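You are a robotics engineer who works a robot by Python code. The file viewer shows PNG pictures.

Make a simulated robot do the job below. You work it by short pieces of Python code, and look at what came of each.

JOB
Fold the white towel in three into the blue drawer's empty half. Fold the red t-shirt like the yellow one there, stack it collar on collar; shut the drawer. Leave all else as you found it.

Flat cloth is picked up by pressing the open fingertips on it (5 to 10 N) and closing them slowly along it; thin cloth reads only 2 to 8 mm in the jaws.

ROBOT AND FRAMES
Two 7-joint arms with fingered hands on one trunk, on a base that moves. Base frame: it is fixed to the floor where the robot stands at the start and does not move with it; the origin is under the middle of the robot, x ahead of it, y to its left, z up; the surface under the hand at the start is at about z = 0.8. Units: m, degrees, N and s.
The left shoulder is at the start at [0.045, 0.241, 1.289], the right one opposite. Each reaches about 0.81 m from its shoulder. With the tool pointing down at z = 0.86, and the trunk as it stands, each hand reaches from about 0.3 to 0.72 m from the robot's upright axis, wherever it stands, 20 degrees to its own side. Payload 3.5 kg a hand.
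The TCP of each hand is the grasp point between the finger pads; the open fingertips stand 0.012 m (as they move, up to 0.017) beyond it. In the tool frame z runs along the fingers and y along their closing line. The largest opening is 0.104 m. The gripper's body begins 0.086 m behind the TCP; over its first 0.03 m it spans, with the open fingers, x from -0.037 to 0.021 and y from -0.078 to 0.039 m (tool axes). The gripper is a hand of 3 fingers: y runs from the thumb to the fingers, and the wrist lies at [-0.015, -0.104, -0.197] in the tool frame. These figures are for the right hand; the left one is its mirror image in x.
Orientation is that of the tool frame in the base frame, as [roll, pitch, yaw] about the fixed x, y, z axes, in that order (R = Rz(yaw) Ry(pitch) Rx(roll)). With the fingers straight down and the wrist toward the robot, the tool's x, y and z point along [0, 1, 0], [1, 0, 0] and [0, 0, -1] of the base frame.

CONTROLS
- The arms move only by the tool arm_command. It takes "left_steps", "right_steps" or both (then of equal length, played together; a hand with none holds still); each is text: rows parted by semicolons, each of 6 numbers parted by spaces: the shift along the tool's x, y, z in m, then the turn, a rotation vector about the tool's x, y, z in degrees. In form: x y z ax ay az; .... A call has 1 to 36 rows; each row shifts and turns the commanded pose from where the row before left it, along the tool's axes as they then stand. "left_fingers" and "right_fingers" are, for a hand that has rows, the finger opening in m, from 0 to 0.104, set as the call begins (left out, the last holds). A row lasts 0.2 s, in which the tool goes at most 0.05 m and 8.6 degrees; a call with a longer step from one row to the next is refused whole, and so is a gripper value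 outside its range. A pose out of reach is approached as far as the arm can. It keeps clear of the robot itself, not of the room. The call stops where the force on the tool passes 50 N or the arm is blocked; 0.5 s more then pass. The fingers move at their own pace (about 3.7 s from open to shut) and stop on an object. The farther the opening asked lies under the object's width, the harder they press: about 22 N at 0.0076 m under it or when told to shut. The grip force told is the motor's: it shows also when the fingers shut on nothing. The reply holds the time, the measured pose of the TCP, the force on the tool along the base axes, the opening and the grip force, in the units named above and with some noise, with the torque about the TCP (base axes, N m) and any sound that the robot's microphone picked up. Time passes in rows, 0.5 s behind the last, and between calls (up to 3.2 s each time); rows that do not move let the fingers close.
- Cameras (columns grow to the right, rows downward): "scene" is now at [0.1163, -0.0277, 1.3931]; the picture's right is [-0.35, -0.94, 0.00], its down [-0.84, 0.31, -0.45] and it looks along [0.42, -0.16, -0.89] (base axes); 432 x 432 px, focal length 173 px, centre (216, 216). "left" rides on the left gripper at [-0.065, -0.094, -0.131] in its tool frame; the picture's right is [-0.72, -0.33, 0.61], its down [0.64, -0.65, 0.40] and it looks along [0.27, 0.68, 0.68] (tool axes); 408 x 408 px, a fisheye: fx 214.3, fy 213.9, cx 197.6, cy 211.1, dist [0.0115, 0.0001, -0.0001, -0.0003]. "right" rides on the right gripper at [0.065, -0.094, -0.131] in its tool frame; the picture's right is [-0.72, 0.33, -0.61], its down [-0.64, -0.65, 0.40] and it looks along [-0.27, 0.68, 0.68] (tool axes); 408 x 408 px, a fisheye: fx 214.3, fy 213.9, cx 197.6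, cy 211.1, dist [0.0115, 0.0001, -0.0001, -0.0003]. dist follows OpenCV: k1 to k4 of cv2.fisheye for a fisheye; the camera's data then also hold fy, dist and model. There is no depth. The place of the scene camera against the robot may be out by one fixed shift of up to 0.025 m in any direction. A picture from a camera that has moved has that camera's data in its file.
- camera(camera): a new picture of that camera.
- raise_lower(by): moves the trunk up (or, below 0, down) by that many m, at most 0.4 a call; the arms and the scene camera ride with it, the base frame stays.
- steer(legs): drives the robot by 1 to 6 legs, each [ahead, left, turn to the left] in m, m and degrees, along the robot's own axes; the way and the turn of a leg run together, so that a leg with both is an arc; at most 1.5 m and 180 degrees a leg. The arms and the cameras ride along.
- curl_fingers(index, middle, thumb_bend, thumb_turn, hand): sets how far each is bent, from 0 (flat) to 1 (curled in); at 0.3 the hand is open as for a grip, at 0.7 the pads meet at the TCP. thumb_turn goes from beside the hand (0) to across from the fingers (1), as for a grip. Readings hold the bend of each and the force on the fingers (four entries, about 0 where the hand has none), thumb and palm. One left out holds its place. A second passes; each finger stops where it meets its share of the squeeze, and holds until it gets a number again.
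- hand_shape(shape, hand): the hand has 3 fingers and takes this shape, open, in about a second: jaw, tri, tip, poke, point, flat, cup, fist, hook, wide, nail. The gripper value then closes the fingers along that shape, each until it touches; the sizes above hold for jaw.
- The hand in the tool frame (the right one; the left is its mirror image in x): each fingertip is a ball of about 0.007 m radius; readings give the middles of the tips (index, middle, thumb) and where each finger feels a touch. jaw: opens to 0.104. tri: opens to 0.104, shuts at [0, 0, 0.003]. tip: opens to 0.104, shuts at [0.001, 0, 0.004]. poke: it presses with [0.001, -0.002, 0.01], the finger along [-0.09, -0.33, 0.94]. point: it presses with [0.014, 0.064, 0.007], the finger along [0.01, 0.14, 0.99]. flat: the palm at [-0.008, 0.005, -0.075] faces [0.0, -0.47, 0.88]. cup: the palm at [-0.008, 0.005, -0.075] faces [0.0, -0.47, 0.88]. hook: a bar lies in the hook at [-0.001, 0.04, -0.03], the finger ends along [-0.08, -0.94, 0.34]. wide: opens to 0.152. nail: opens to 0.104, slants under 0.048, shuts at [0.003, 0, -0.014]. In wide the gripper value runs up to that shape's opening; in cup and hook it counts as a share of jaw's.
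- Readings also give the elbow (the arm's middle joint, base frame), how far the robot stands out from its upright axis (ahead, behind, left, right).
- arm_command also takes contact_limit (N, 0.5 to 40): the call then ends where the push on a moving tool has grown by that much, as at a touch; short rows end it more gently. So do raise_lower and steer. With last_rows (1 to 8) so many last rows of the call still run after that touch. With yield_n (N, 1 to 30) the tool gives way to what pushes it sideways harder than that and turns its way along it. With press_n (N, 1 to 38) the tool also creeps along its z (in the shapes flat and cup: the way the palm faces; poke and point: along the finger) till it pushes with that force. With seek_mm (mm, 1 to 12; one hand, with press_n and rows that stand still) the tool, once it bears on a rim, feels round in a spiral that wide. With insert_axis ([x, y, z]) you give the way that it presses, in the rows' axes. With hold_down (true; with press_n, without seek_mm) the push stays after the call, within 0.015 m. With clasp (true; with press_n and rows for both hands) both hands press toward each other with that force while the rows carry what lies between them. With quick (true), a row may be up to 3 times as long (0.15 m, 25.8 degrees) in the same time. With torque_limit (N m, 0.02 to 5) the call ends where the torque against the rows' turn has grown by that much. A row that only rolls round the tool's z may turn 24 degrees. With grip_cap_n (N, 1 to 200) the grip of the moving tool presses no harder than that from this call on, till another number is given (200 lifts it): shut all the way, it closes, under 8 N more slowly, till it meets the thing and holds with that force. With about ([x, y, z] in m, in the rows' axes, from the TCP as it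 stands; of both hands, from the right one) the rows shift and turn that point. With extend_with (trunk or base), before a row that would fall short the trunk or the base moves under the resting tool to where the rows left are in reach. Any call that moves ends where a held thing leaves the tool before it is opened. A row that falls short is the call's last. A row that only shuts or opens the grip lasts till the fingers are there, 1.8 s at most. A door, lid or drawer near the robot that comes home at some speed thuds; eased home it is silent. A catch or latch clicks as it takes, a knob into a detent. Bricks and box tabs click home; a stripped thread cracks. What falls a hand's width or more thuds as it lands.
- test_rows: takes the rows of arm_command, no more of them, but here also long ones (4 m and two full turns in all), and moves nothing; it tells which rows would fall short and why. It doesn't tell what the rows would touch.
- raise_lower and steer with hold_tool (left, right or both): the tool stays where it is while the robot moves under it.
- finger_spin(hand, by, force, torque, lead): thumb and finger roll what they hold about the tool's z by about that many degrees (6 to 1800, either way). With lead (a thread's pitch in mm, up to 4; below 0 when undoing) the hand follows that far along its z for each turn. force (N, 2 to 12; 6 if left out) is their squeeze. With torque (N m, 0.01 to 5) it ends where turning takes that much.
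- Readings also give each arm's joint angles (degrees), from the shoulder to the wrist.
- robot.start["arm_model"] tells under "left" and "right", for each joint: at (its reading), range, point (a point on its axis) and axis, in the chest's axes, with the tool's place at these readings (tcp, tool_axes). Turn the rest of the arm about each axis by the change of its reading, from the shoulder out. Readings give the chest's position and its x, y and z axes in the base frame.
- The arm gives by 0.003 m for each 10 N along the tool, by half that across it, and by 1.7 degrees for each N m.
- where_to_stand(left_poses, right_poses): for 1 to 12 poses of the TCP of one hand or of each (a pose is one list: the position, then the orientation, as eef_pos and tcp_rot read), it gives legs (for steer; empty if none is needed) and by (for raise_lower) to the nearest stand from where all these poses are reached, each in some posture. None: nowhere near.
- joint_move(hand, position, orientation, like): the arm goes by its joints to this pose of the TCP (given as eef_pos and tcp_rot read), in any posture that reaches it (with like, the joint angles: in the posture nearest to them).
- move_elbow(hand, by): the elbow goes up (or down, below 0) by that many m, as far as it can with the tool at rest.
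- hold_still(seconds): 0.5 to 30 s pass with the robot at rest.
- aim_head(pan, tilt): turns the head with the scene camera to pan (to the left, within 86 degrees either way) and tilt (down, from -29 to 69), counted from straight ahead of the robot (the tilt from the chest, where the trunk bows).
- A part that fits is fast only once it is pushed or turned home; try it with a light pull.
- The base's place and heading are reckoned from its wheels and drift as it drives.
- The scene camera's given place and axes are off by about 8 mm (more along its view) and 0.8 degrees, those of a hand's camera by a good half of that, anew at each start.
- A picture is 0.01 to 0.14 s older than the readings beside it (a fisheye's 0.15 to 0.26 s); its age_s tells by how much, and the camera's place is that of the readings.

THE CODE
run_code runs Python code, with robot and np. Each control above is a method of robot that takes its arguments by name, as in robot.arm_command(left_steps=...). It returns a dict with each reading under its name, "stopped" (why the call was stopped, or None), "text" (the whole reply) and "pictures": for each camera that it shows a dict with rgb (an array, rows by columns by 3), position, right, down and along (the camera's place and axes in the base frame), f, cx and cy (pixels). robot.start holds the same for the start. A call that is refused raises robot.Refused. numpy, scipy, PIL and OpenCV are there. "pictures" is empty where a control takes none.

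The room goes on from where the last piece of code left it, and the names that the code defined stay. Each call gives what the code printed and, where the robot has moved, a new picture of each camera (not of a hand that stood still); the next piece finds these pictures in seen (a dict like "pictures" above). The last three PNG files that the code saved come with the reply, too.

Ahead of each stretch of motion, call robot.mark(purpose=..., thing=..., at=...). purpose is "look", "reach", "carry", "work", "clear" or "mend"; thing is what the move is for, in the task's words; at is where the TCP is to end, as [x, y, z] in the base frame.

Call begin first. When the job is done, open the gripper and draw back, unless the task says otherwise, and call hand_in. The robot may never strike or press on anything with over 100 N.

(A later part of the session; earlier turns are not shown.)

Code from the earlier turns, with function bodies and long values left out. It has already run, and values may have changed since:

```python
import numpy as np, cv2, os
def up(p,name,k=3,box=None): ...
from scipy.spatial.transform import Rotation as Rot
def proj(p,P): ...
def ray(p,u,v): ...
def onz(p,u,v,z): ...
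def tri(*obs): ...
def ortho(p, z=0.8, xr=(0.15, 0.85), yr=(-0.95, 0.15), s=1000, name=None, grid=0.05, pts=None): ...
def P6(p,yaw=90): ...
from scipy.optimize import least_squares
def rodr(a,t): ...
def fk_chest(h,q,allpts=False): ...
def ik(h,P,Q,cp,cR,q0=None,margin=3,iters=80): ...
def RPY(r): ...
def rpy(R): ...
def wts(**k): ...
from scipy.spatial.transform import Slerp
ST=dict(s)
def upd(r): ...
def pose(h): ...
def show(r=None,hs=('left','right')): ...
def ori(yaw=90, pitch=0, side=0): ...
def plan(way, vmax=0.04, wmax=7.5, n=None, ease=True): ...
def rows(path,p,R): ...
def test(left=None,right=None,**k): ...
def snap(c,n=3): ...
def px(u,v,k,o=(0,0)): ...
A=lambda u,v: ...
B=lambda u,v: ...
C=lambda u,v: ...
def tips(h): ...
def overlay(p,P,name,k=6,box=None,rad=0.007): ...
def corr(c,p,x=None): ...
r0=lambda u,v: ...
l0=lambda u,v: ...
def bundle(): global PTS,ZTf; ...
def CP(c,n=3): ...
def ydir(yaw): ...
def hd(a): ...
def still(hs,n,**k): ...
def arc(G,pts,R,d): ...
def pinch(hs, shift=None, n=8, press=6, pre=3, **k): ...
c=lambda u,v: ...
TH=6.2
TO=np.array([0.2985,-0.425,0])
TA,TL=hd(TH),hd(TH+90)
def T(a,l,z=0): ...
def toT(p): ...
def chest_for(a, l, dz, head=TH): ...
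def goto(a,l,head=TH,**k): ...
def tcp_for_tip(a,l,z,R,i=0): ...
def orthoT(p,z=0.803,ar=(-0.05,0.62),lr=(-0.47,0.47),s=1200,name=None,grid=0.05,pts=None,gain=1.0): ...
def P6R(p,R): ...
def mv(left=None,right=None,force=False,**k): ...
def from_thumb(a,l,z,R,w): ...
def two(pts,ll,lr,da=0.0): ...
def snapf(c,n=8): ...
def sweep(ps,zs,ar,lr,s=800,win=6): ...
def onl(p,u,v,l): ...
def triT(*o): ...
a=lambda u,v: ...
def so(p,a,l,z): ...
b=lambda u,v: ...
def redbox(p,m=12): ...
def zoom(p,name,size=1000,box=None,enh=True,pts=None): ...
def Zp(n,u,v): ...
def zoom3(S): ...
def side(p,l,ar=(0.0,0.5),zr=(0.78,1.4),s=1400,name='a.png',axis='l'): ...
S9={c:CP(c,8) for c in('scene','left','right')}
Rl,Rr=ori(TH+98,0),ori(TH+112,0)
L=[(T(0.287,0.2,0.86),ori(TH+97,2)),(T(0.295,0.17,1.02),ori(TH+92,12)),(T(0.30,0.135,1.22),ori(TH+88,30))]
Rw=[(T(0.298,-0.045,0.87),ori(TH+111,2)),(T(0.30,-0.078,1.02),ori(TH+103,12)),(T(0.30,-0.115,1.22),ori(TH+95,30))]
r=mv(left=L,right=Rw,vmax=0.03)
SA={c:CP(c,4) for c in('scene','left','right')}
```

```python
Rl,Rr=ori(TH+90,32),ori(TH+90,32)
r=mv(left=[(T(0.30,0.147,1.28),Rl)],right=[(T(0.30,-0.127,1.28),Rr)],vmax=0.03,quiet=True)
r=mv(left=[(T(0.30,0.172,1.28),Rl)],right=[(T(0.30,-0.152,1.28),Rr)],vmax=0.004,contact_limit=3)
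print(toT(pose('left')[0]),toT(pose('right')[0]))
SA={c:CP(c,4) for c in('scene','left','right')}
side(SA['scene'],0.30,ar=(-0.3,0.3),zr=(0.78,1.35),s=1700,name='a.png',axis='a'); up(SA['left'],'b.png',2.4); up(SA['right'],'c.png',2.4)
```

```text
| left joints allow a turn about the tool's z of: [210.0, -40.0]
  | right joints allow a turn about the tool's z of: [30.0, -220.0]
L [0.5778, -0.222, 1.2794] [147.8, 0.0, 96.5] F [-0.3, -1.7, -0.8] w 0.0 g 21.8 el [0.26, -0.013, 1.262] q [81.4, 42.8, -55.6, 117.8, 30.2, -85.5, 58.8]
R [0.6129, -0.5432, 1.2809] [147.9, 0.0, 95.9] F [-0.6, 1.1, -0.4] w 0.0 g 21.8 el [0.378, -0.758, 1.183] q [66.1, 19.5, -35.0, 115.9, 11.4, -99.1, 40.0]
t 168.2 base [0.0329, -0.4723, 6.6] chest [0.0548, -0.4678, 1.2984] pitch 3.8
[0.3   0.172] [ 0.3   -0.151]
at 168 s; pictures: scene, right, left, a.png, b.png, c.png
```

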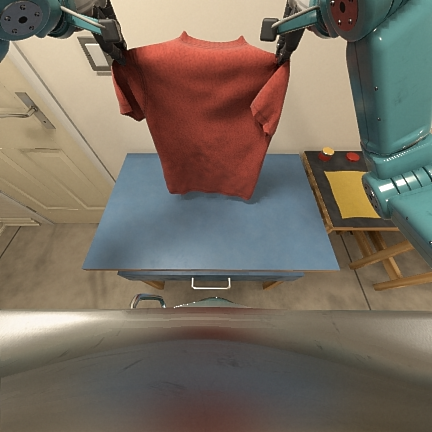

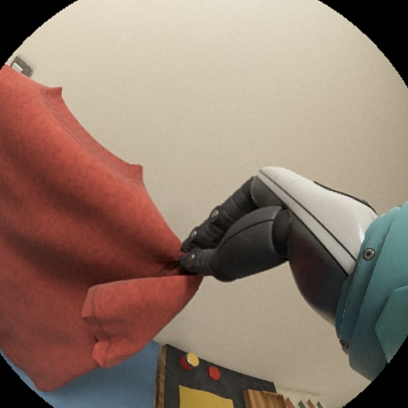

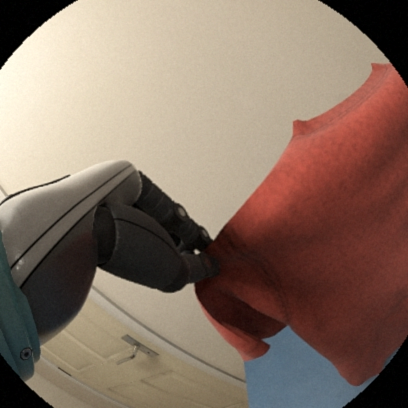

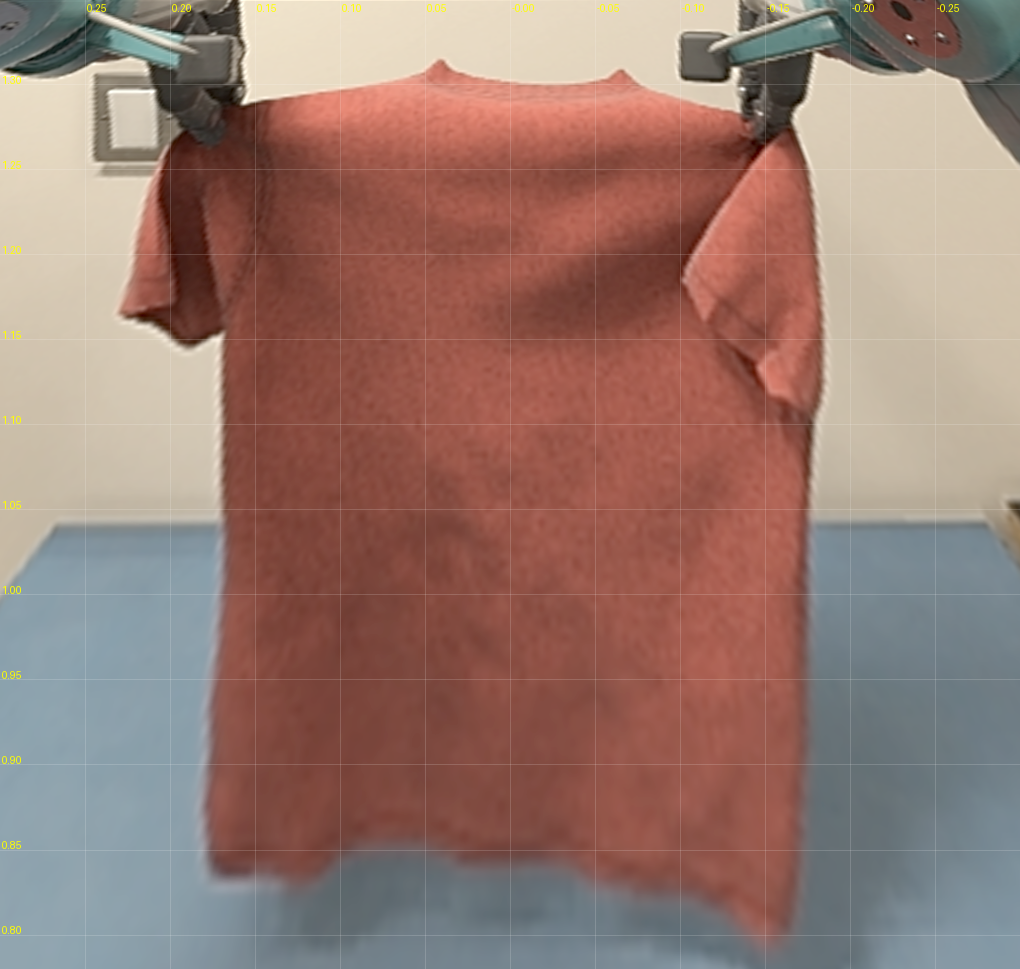

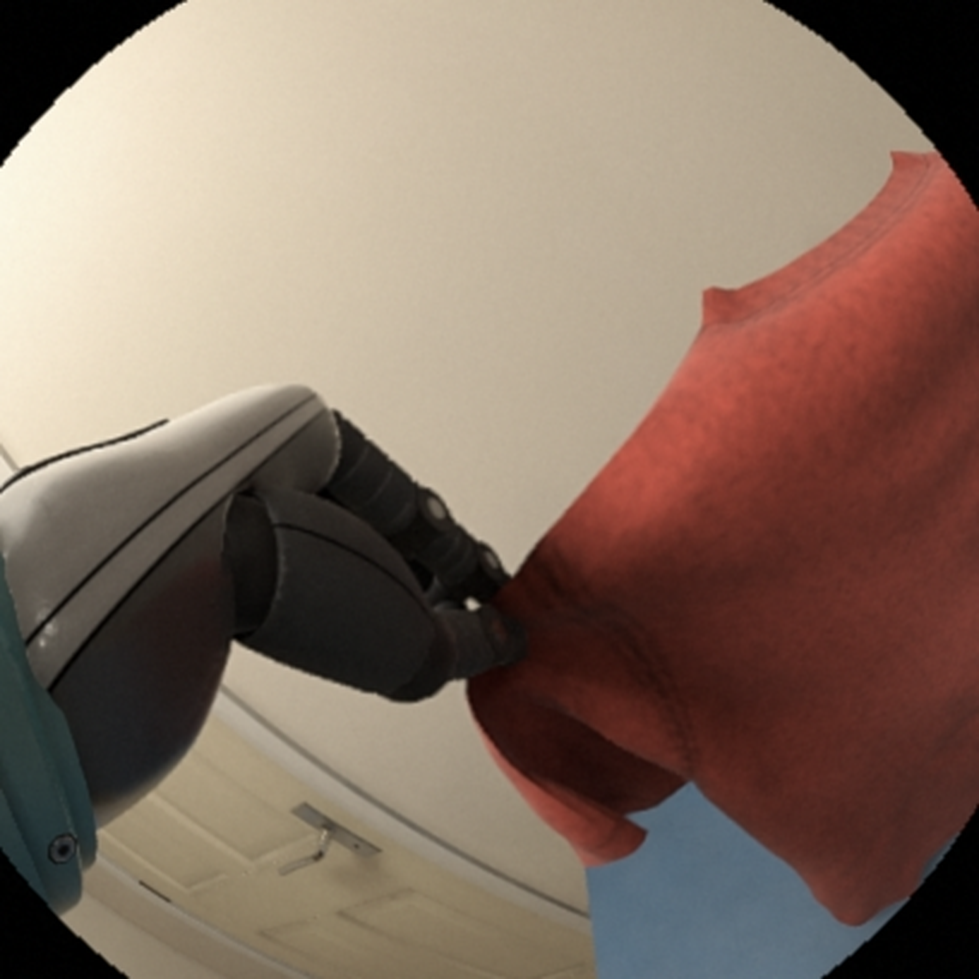

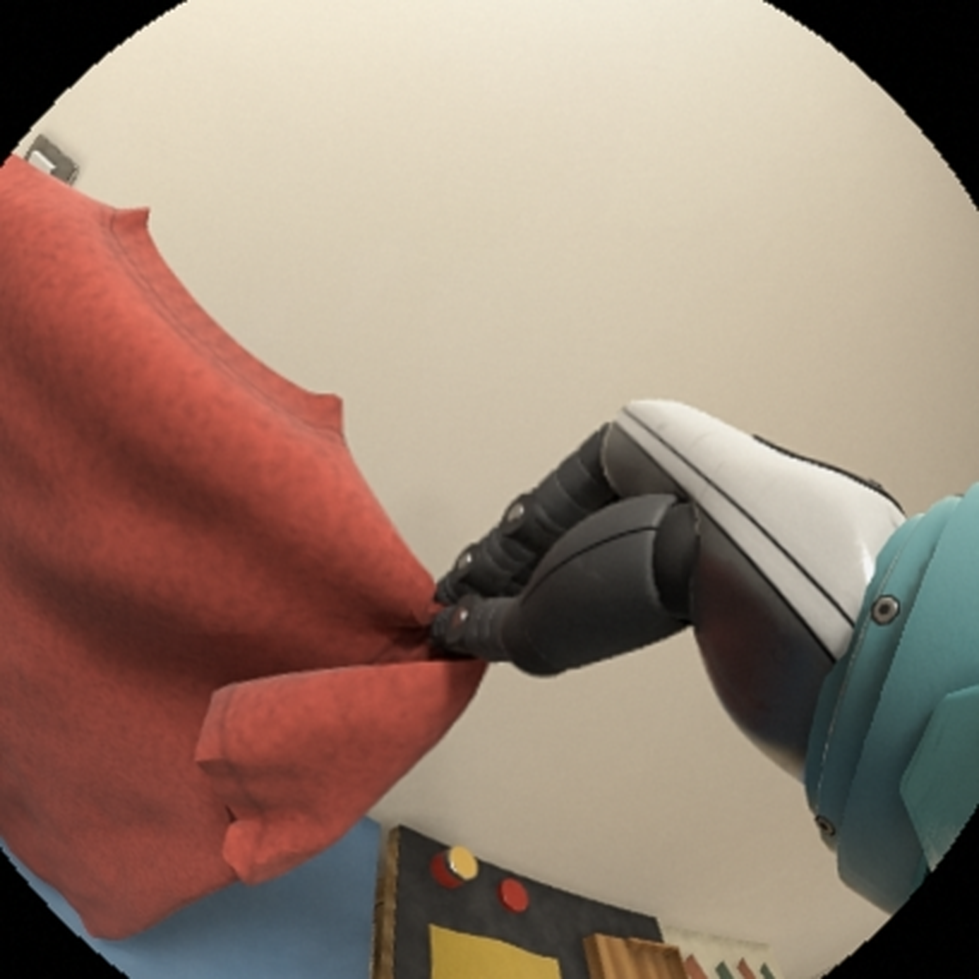

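```python
def chest_for(a,l,dz,head=0):
    # head is relative to the table; trunk fitted to the readings so far
    dzs=[-0.25,-0.15,-0.09,0,0.168]; pit=np.interp(dz,dzs,[16.5,10.7,7.6,4.0,0.7]); off=np.interp(dz,dzs,[0.10,0.066,0.049,0.025,0.003])
    R=Rot.from_euler('z',TH+head,degrees=True).as_matrix()@Rot.from_euler('y',pit,degrees=True).as_matrix()
    return T(a,l,1.29+dz)+hd(TH+head)*off,R
def O(dirn,pitch=0,side=0): return ori(TH+90+dirn,pitch,side)   # dirn: where the fingers' side points, from the table's inward axis, + to the left
Q0={'left':[40,15,-40,90,15,-70,25],'right':[40,15,-40,90,15,-70,25]}
def chk(stand,**hp):
    cp,cR=chest_for(*stand); o=[]
    for h,(P,R) in hp.items():
        q,e=ik(h,P,R,cp,cR,Q0[h]); el=cp+cR@fk_chest(h,q,True)[2][3]
        o.append('%s %s q%s elz %.2f'%(h[0],'ok ' if e<1e-3 else 'NO(%.3f)'%e,q.round().astype(int).tolist(),el[2]))
    print(stand,' | '.join(o))
print('pick with the drawer open')
for st in[(-0.22,-0.52,-0.1,45),(-0.22,-0.52,-0.1,55),(-0.22,-0.52,-0.15,50)]:
    chk(st,left=(T(0.175,-0.12,0.82),O(55)),right=(T(0.305,-0.12,0.82),O(110)))
print('lay down')
for hdg,dl in[(-45,0.25),(-45,0.33),(-55,0.3),(-55,0.4)]:
  for dz,z,pit in[(0.05,1.28,30),(0,1.05,15),(-0.1,0.83,0)]:
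    chk((-0.21,dl,dz,hdg),left=(T(0.405,0,z),O(-70,pit)),right=(T(0.082,0,z),O(-45,pit)))
```

```text
pick with the drawer open
(-0.22, -0.52, -0.1, 45) l ok  q[43, -6, -43, 79, -10, -86, 52] elz 0.96 | r ok  q[73, 3, -42, 24, 71, -62, -62] elz 1.08
(-0.22, -0.52, -0.1, 55) l ok  q[48, -17, -47, 64, -9, -79, 51] elz 0.98 | r ok  q[59, 24, -40, 56, 70, -65, -46] elz 1.03
(-0.22, -0.52, -0.15, 50) l ok  q[50, -11, -45, 81, -8, -93, 50] elz 0.92 | r ok  q[66, 19, -40, 59, 67, -71, -41] elz 0.99
lay down
(-0.21, 0.25, 0.05, -45) l ok  q[56, 38, -17, 97, 56, -68, 0] elz 1.21 | r NO(0.023) q[36, -20, -55, 132, -43, -112, 23] elz 1.12
(-0.21, 0.25, 0, -45) l ok  q[46, 38, -26, 90, 52, -61, -3] elz 1.12 | r ok  q[30, -5, -61, 124, -27, -112, 46] elz 1.03
(-0.21, 0.25, -0.1, -45) l ok  q[47, 33, -32, 79, 48, -63, -6] elz 1.00 | r ok  q[24, -1, -58, 114, -19, -103, 52] elz 0.90
(-0.21, 0.33, 0.05, -45) l ok  q[64, 27, -24, 83, 48, -64, -1] elz 1.23 | r ok  q[40, -20, -38, 130, -35, -111, 14] elz 1.13
(-0.21, 0.33, 0, -45) l ok  q[56, 25, -31, 74, 47, -59, -5] elz 1.14 | r ok  q[34, 5, -51, 124, -15, -106, 46] elz 1.04
(-0.21, 0.33, -0.1, -45) l ok  q[58, 20, -36, 59, 44, -60, -9] elz 1.02 | r ok  q[28, 6, -49, 113, -9, -97, 48] elz 0.91
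(-0.21, 0.3, 0.05, -55) l ok  q[51, 45, -12, 100, 53, -68, 6] elz 1.21 | r NO(0.003) q[46, -20, -50, 123, -26, -112, 27] elz 1.15
(-0.21, 0.3, 0, -55) l ok  q[40, 44, -20, 93, 50, -60, 3] elz 1.12 | r ok  q[35, -5, -59, 117, -16, -103, 45] elz 1.04
(-0.21, 0.3, -0.1, -55) l ok  q[42, 39, -26, 81, 47, -62, -1] elz 1.00 | r ok  q[30, -4, -57, 105, -11, -95, 46] elz 0.92
(-0.21, 0.4, 0.05, -55) l ok  q[64, 31, -21, 82, 44, -64, 2] elz 1.23 | r ok  q[58, -1, -44, 119, -3, -105, 38] elz 1.18
(-0.21, 0.4, 0, -55) l ok  q[55, 29, -28, 71, 43, -58, -1] elz 1.14 | r ok  q[40, 3, -48, 111, -4, -93, 40] elz 1.06
(-0.21, 0.4, -0.1, -55) l ok  q[58, 23, -32, 55, 42, -58, -6] elz 1.03 | r ok  q[37, 2, -48, 99, 0, -88, 40] elz 0.93
at 168 s; pictures: none, as the robot has not moved
```

```python
def rel2world(stand,a,l,z):
    # a point given in the table frame for a future stand -> where it is now, riding with the robot
    a0,l0,hg=stand; d=np.array([a-a0,l-l0]); c,s_=np.cos(np.radians(hg)),np.sin(np.radians(hg)); x,y=d[0]*c+d[1]*s_,-d[0]*s_+d[1]*c
    bx,by,bh=ST['robot x, y, heading']; return np.array([bx,by,z])+x*hd(bh)+y*hd(bh+90)
def relO(stand,dirn,pitch=0): return O(dirn-stand[2]+ST['robot x, y, heading'][2]-TH,pitch)
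AL,AR=0.392,0.072
stA=(-0.25,0.47,-50)
for dz,z,pit,dl in[(0,1.29,32,0.26),(0,1.15,22,0.32),(-0.1,1.0,14,0.32),(-0.1,0.825,0,0.41)]:
    chk((-0.25,dl,dz,-50),left=(T(AL,0,z),O(-68,pit)),right=(T(AR,0,z),O(-48,pit)))
pl_,Rl0=pose('left'); pr_,Rr0=pose('right')
eL=rel2world(stA,AL,0.21,1.29); eR=rel2world(stA,AR,0.21,1.29)
c0,c1=(pl_+pr_)/2,(eL+eR)/2; v0,v1=(pl_-pr_)/2,(eL-eR)/2
ang=np.degrees(np.arctan2(np.cross(v0,v1)[2],v0@v1)); print(ang,np.linalg.norm(v0)*2,np.linalg.norm(v1)*2)
def swing(c0,c1,v0,ang,w1,RL0,RL1,RR0,RR1,m=4):
    L=[];R=[]
    for t in np.arange(1,m+1)/m:
        v=Rot.from_euler('z',ang*t,degrees=True).apply(v0)*(1+(w1/np.linalg.norm(v0)-1)*t); c=c0+(c1-c0)*t
        L.append((c+v,Slerp([0,1],Rot.from_matrix([RL0,RL1]))(t).as_matrix())); R.append((c-v,Slerp([0,1],Rot.from_matrix([RR0,RR1]))(t).as_matrix()))
    return L,R
L,Rw=swing(c0,c1,v0,ang,np.linalg.norm(v1),Rl0,relO(stA,-68,32),Rr0,relO(stA,-48,32))
test(left=L,right=Rw,vmax=0.02);
```

```text
(-0.25, 0.26, 0, -50) l ok  q[62, 42, -12, 95, 56, -73, 1] elz 1.19 | r NO(0.040) q[55, -20, -53, 122, -29, -112, 34] elz 1.13
(-0.25, 0.32, 0, -50) l ok  q[57, 35, -22, 84, 49, -65, -1] elz 1.16 | r ok  q[46, -10, -52, 117, -20, -112, 41] elz 1.08
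(-0.25, 0.32, -0.1, -50) l ok  q[57, 35, -22, 87, 48, -70, 1] elz 1.04 | r ok  q[40, -14, -50, 118, -24, -112, 36] elz 0.95
(-0.25, 0.41, -0.1, -50) l NO(0.002) q[77, 6, -32, 11, 48, -44, -26] elz 1.10 | r ok  q[38, 2, -45, 95, -3, -87, 43] elz 0.93
-39.6364057999485 0.3231156139836019 0.32000000000000006
16 rows: every row is in reach
left fingertips at the last pose, as now bent (base frame): [[0.607, -0.087, 1.288], [0.607, -0.068, 1.287], [0.597, -0.078, 1.281]]
right fingertips at the last pose, as now bent (base frame): [[0.429, -0.341, 1.289], [0.431, -0.355, 1.288], [0.421, -0.347, 1.283]]
at 169 s; pictures: scene
```

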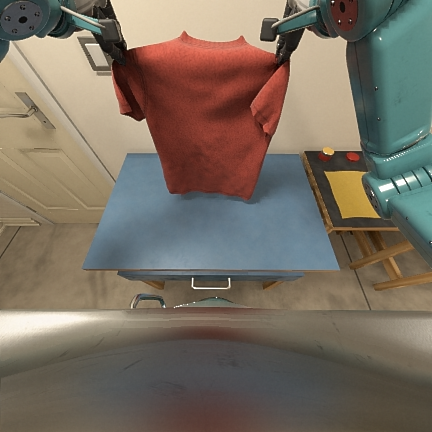

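```python
robot.mark(purpose='work',thing='red t-shirt, turn it and lay it flat, print down',at=[float(v) for v in T(AR,-0.31,0.825)])
r=mv(left=L,right=Rw,vmax=0.02)
goto(stA[0],stA[1],TH+stA[2])
print(toT(pose('left')[0]),toT(pose('right')[0]))
SA={c:CP(c,3) for c in('scene','left','right')}
up(SA['scene'],'a.png',2.5)
```

```text
| left joints allow a turn about the tool's z of: [90.0, -160.0]
  | right joints allow a turn about the tool's z of: [80.0, -250.0]
L [0.604, -0.0789, 1.289] [148.1, 0.3, 78.7] F [-1.4, -2.0, -1.2] w 0.0 g 21.3 el [0.18, 0.045, 1.272] q [78.7, 61.4, -48.8, 95.1, 70.3, -50.7, 13.8]
R [0.4268, -0.3474, 1.2906] [148.3, 0.1, 98.5] F [0.8, -0.5, -0.5] w 0.0 g 21.9 el [0.376, -0.635, 1.406] q [114.5, -1.9, -82.2, 115.5, 46.3, -113.3, 102.8]
t 172.6 base [0.033, -0.4723, 6.6] chest [0.0551, -0.4679, 1.2974] pitch 3.8
L [0.6676, -0.186, 1.2892] [148.2, 0.3, 27.8] F [-1.5, -0.5, -1.5] w 0.0 g 21.7 el [0.497, 0.222, 1.272] q [78.7, 61.4, -48.8, 95.3, 70.2, -50.8, 14.0]
R [0.3481, -0.2177, 1.2907] [148.2, 0.1, 47.7] F [1.0, -0.6, -0.5] w 0.0 g 21.5 el [0.093, -0.359, 1.406] q [114.5, -1.8, -82.1, 115.6, 46.2, -113.3, 102.7]
t 175.6 base [-0.0008, 0.0141, -44.4] chest [0.0203, -0.0052, 1.2975] pitch 3.8
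base in table frame [-0.25   0.469]
[0.393 0.198] [0.072 0.201]
at 176 s; pictures: scene, right, left, a.png
```

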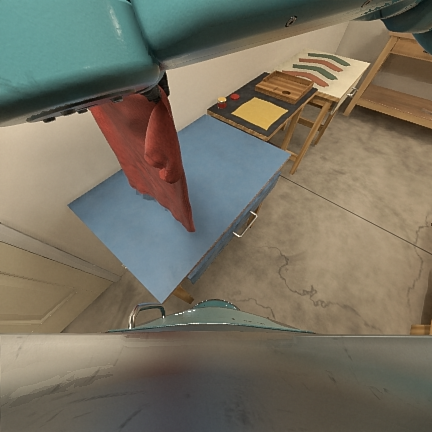

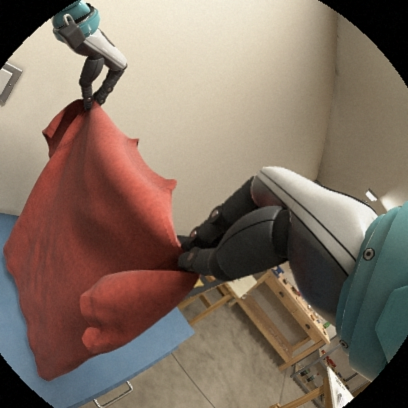

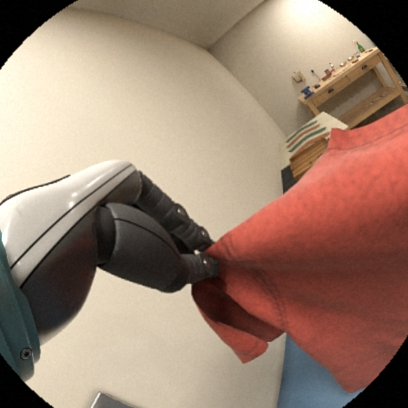

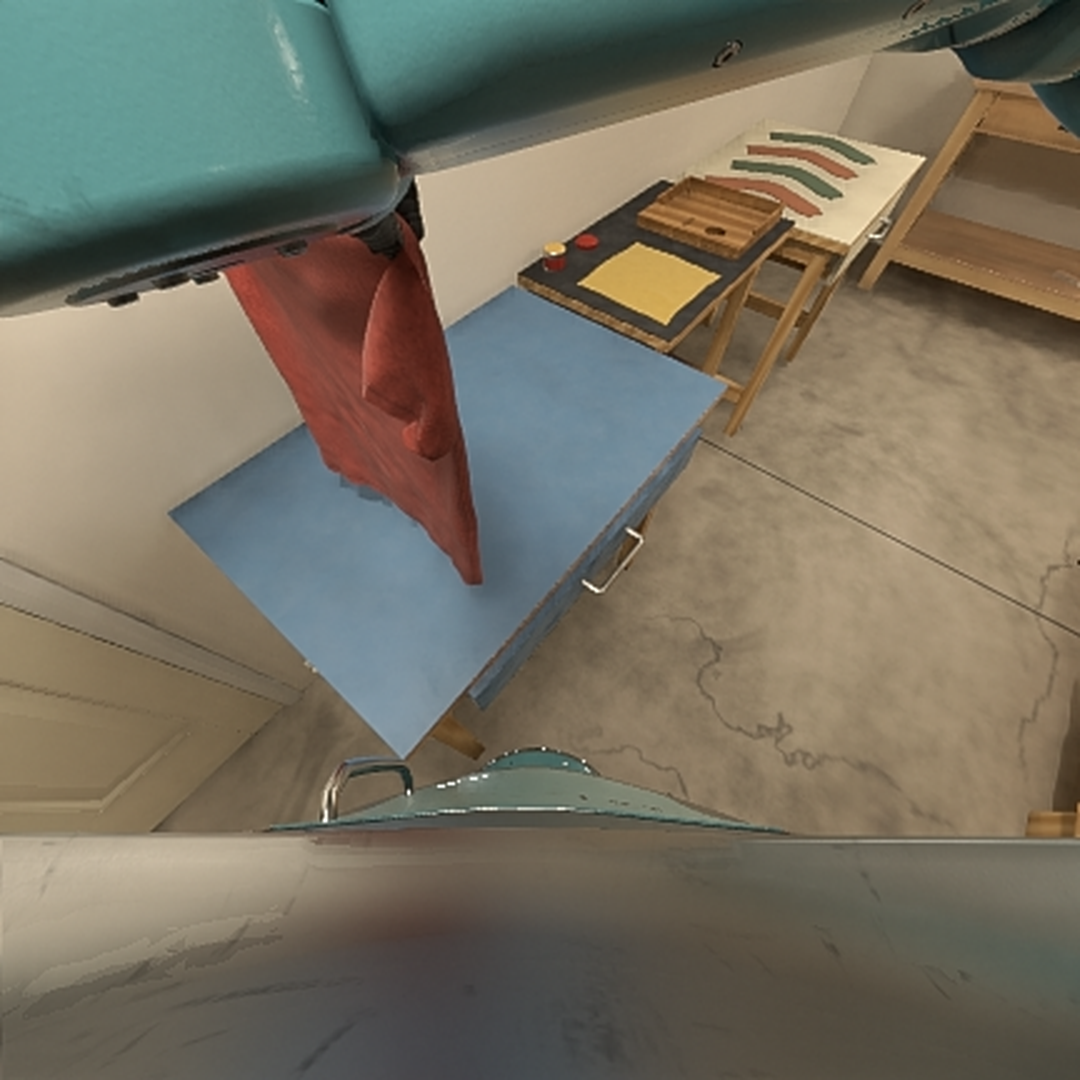

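```python
def register(p,apply=True):
    global TO,TH,TA,TL
    s_=1000; ar=(-0.06,0.66); lr=(-0.51,0.51)
    im=orthoT(p,0.8,ar,lr,s_).astype(float); b=(im[...,2]-im[...,0])/(im.sum(2)+1)
    E=[]
    def edge(prof,pos):
        ins=np.median(prof[:12]); out=np.median(prof[-12:])
        if ins<0.05 or out>ins-0.08: return None
        k=np.where(prof<(ins+out)/2)[0]
        return pos[k[0]] if len(k) and k[0]>5 else None
    ia=lambda a:int((ar[1]-a)*s_); il=lambda l:int((lr[1]-l)*s_); d=np.arange(-0.03,0.03,0.001)
    for l in np.arange(-0.42,0.43,0.02):
        e=edge(np.array([b[ia(0.6+x),il(l)] for x in d]),d)
        if e is not None: E.append((0,0.6,l,e))
        if abs(l)>0.35 or True:
            e=edge(np.array([b[ia(-x),il(l)] for x in np.arange(-0.03,0.03,0.001)])[:60],d) if abs(l)>0.36 else None
            if e is not None: E.append((0,0.0,l,-e))
    for a in np.arange(0.03,0.58,0.02):
        for sg in(1,-1):
            e=edge(np.array([b[ia(a),il(sg*(0.45+x))] for x in d]),d)
            if e is not None: E.append((1,a,sg*0.45,sg*e))
    f=lambda x:[(x[0]-x[2]*l-e) if k==0 else (x[1]+x[2]*a-e) for k,a,l,e in E]
    r=least_squares(f,[0,0,0],loss='cauchy',f_scale=0.002); x=r.x
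    print('table shift',x[:2].round(4),'turn %.2f'%np.degrees(x[2]),'n',[sum(1 for e in E if e[0]==k) for k in(0,1)],'mad %.4f'%np.median(np.abs(r.fun)))
    if apply: TO=TO+x[0]*TA+x[1]*TL; TH+=np.degrees(x[2]); TA,TL=hd(TH),hd(TH+90)
register(SA['scene']); register(SA['scene'])
orthoT(SA['scene'],0.8,name='a.png',pts=[T(0,.45),T(0,-.45),T(.6,.45),T(.6,-.45)],ar=(-0.05,0.65),lr=(-0.5,0.5),s=1000)
print(toT(pose('left')[0]),toT(pose('right')[0]),toT(ST['robot x, y, heading']))
```

```text
table shift [-0.0115 -0.007 ] turn 0.71 n [31, 56] mad 0.0012
table shift [-0.0003 -0.0002] turn 0.00 n [31, 56] mad 0.0012
[0.407 0.2  ] [0.086 0.207] [-0.232  0.479]
at 176 s; pictures: a.png
```

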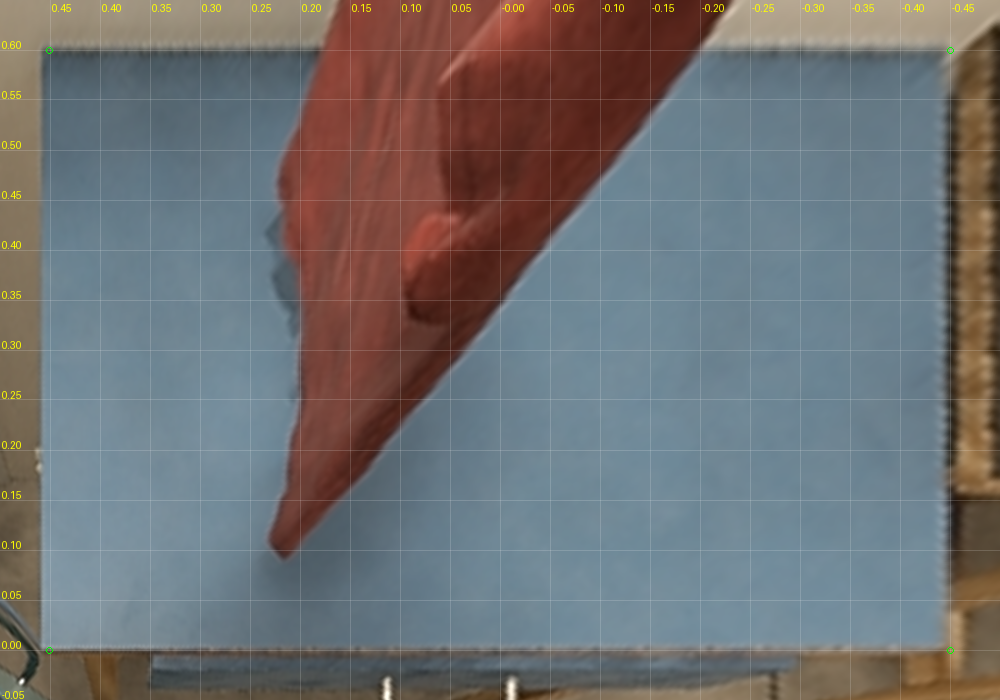

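```python
for u,v in[(478,757),(485,750),(470,756)]: print(toT(onz(SA['scene'],*px(u,v,2.5),0)))
AL,AR=0.405,0.085
r=mv(left=[(T(AL,0.185,1.24),O(-68,28)),(T(AL,0.13,1.15),O(-68,22))],right=[(T(AR,0.188,1.24),O(-48,28)),(T(AR,0.13,1.15),O(-48,22))],vmax=0.02)
SA={c:CP(c,3) for c in('scene','right')}
up(SA['scene'],'a.png',4,(40,40,330,330))
```

```text
[0.047 0.417]
[0.043 0.391]
[0.067 0.43 ]
  | left joints allow a turn about the tool's z of: [60.0, -130.0]
  | right joints allow a turn about the tool's z of: [80.0, -70.0]
L [0.6747, -0.2547, 1.1495] [157.8, 0.0, 28.9] F [-1.4, 0.3, -0.9] w 0.0 g 21.8 el [0.499, 0.154, 1.23] q [72.4, 47.5, -56.4, 82.5, 59.3, -47.0, 15.5]
R [0.3569, -0.2927, 1.1503] [157.9, 0.1, 49.0] F [-0.2, -0.2, -0.1] w 0.0 g 22.1 el [0.061, -0.412, 1.363] q [107.8, 9.8, -102.6, 117.4, 40.8, -91.9, 108.8]
t 180.9 base [-0.0006, 0.0145, -44.4] chest [0.0209, -0.0039, 1.2971] pitch 3.8
at 181 s; pictures: scene, right, left, a.png
```

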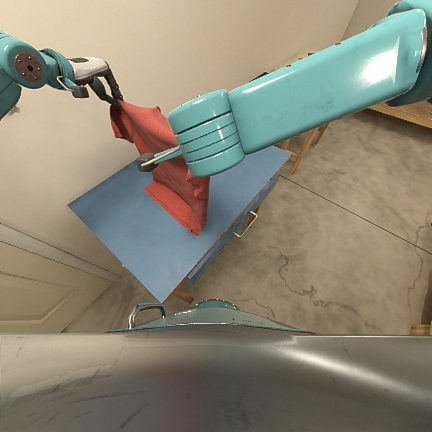

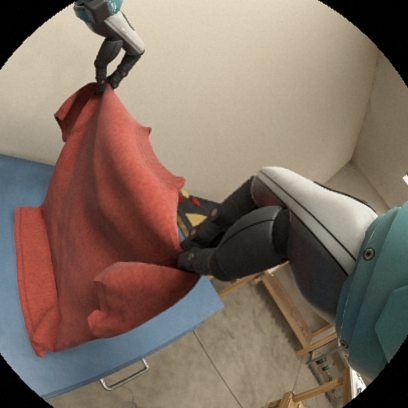

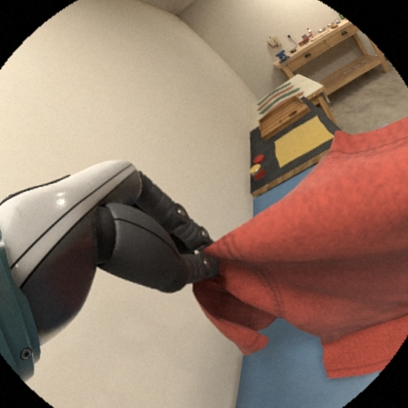

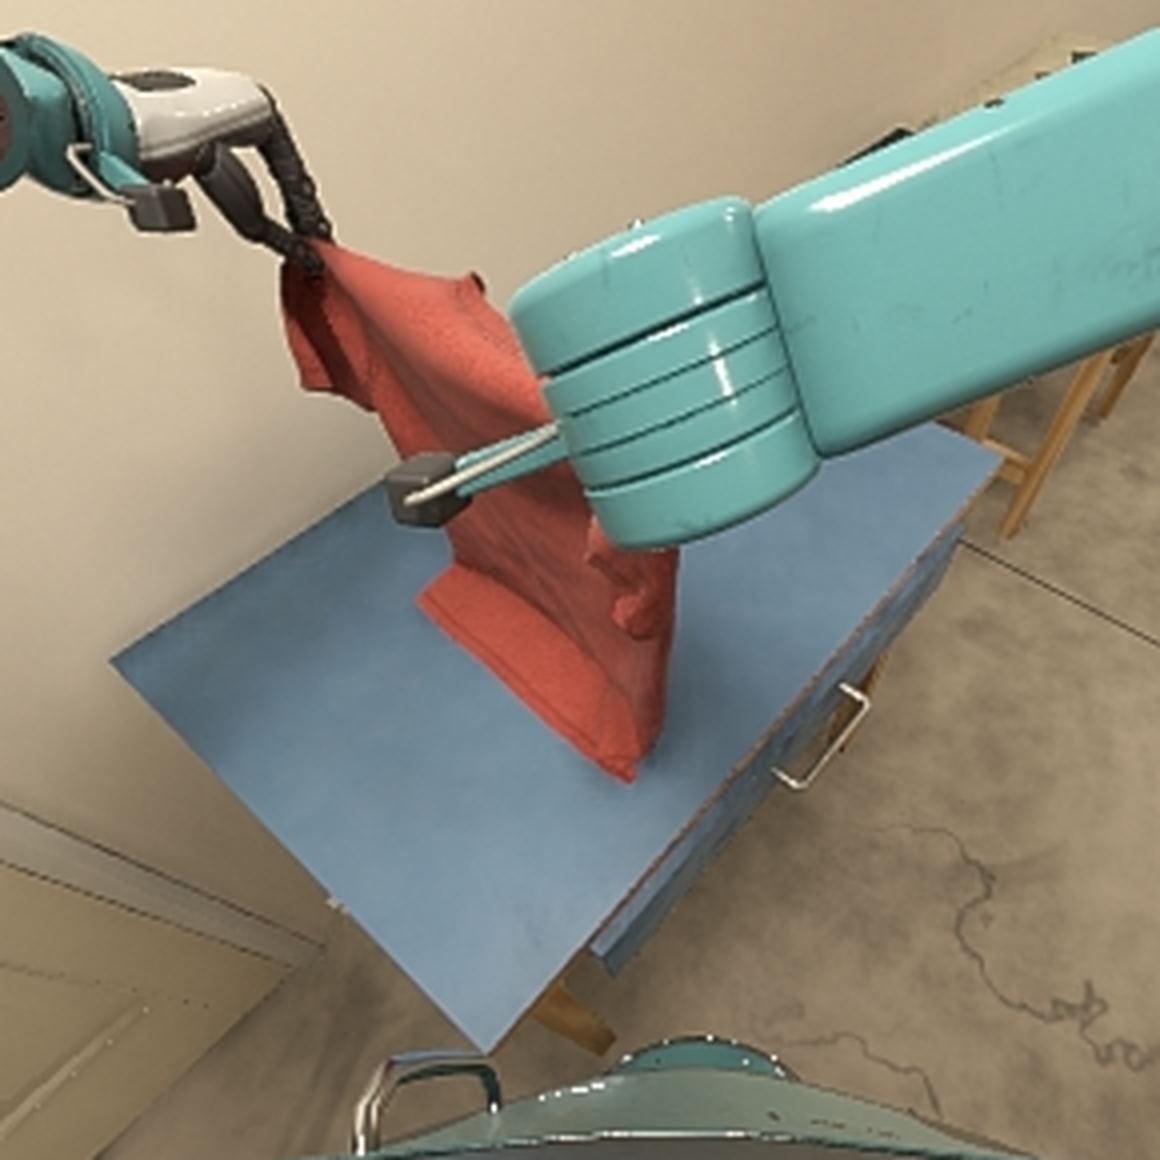

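```python
b=toT(ST['robot x, y, heading']); hg=ST['robot x, y, heading'][2]
goto(b[0],b[1]-0.17,hg)
r=upd(robot.raise_lower(by=-0.14)); show(r)
SA={c:CP(c,2) for c in('scene','right')}
up(SA['scene'],'a.png',3.5,(40,40,330,330))
print(toT(pose('left')[0]),toT(pose('right')[0]))
```

```text
L [0.6975, -0.4186, 1.1497] [157.8, 0.0, 29.2] F [-1.0, -0.1, -1.5] w 0.0 g 21.6 el [0.519, -0.011, 1.23] q [72.3, 47.6, -56.4, 82.5, 59.2, -47.0, 15.6]
R [0.3798, -0.4587, 1.1499] [157.9, 0.1, 49.3] F [0.7, -0.6, 0.2] w 0.0 g 21.8 el [0.084, -0.579, 1.363] q [107.8, 9.8, -102.7, 117.4, 40.7, -91.9, 108.9]
t 184.2 base [0.0223, -0.1543, -43.8] chest [0.0423, -0.1715, 1.2971] pitch 3.8
base in table frame [-0.23   0.309]
L [0.6973, -0.4185, 1.0102] [157.6, 0.0, 29.2] F [-1.6, -0.5, -1.0] w 0.0 g 22.4 el [0.529, -0.026, 1.037] q [62.3, 45.3, -33.3, 94.0, 50.9, -58.9, 13.1]
R [0.3797, -0.4579, 1.0108] [157.9, 0.1, 49.4] F [-0.1, 0.0, -0.2] w 0.0 g 21.7 el [0.117, -0.596, 1.075] q [83.3, 7.7, -77.3, 123.5, 18.3, -115.2, 83.9]
t 186.6 base [0.0223, -0.1547, -43.8] chest [0.0689, -0.1972, 1.1577] pitch 9.8
[ 0.409 -0.035] [ 0.089 -0.035]
at 187 s; pictures: scene, right, left, a.png
```

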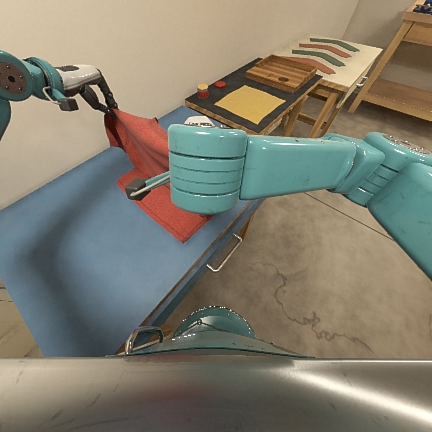

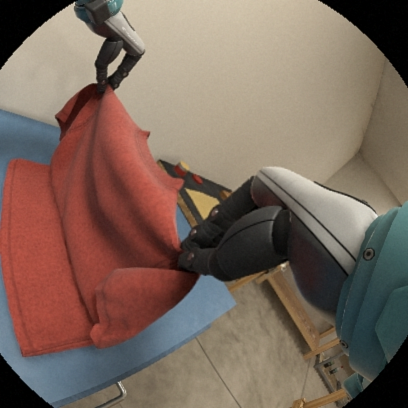

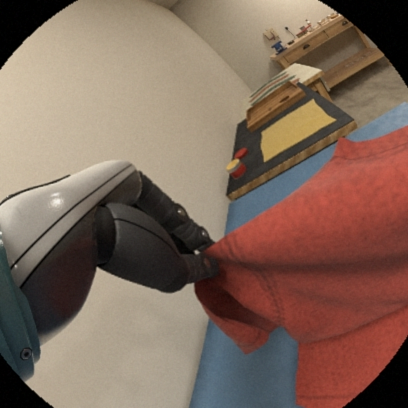

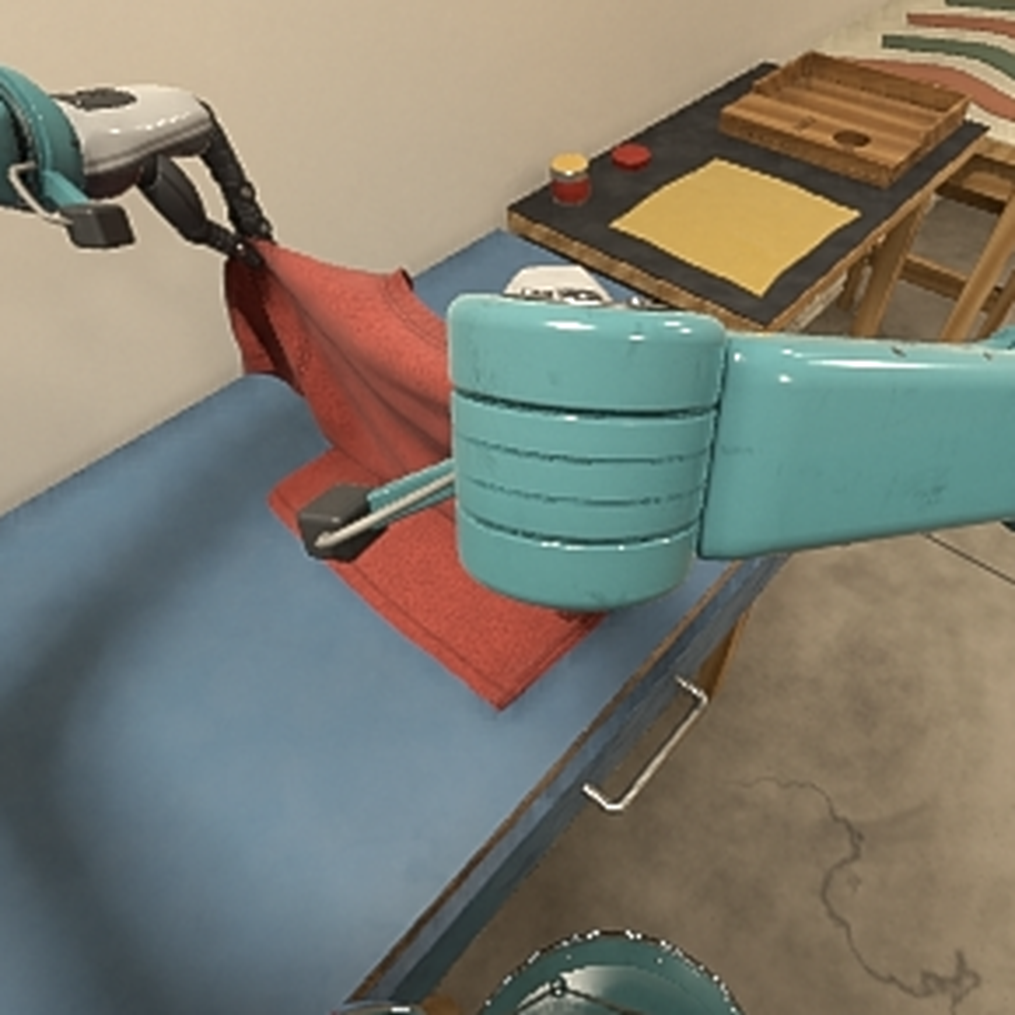

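```python
b=toT(ST['robot x, y, heading']); hg=ST['robot x, y, heading'][2]
goto(b[0],b[1]-0.20,hg)
AL,AR=0.408,0.087
r=mv(left=[(T(AL,-0.272,0.93),O(-68,14)),(T(AL,-0.305,0.86),O(-68,6)),(T(AL,-0.318,0.822),O(-68,2))],right=[(T(AR,-0.272,0.93),O(-50,14)),(T(AR,-0.305,0.86),O(-52,6)),(T(AR,-0.318,0.822),O(-52,2))],vmax=0.018)
SA={c:CP(c,4) for c in('scene','left','right')}
orthoT(SA['scene'],0.805,(-0.02,0.6),(-0.47,0.3),1500,'a.png'); up(SA['left'],'b.png',2.4); up(SA['right'],'c.png',2.4)
```

```text
L [0.7192, -0.6187, 1.0097] [157.7, 0.1, 29.1] F [-1.2, -0.2, -1.0] w 0.0 g 22.3 el [0.552, -0.225, 1.037] q [62.3, 45.2, -33.3, 93.9, 51.0, -58.9, 13.0]
R [0.4014, -0.6574, 1.0098] [158.0, 0.1, 49.2] F [0.7, -0.2, -0.4] w 0.0 g 22.1 el [0.138, -0.795, 1.074] q [83.2, 7.8, -77.3, 123.5, 18.3, -115.1, 83.9]
t 189.5 base [0.0452, -0.3511, -44.1] chest [0.0911, -0.3959, 1.1576] pitch 9.8
base in table frame [-0.231  0.111]
  | left joints allow a turn about the tool's z of: [10.0, -60.0]
  | right joints allow a turn about the tool's z of: [110.0, -140.0]
L [0.731, -0.7001, 0.8226] [177.7, 0.0, 28.8] F [-0.9, -0.3, 0.9] w 0.0 g 22.0 el [0.514, -0.378, 1.038] q [72.4, 16.6, -43.9, 38.2, 50.4, -50.6, -8.1]
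R [0.4116, -0.739, 0.8221] [178.1, 0.1, 44.8] F [0.8, 0.0, 0.5] w 0.0 g 21.9 el [0.08, -0.81, 1.015] q [70.9, 17.5, -82.3, 99.4, 24.4, -86.2, 80.6]
t 192.6 base [0.0461, -0.3557, -44.3] chest [0.0908, -0.3961, 1.158] pitch 9.7
at 193 s; pictures: scene, right, left, a.png, b.png, c.png
```

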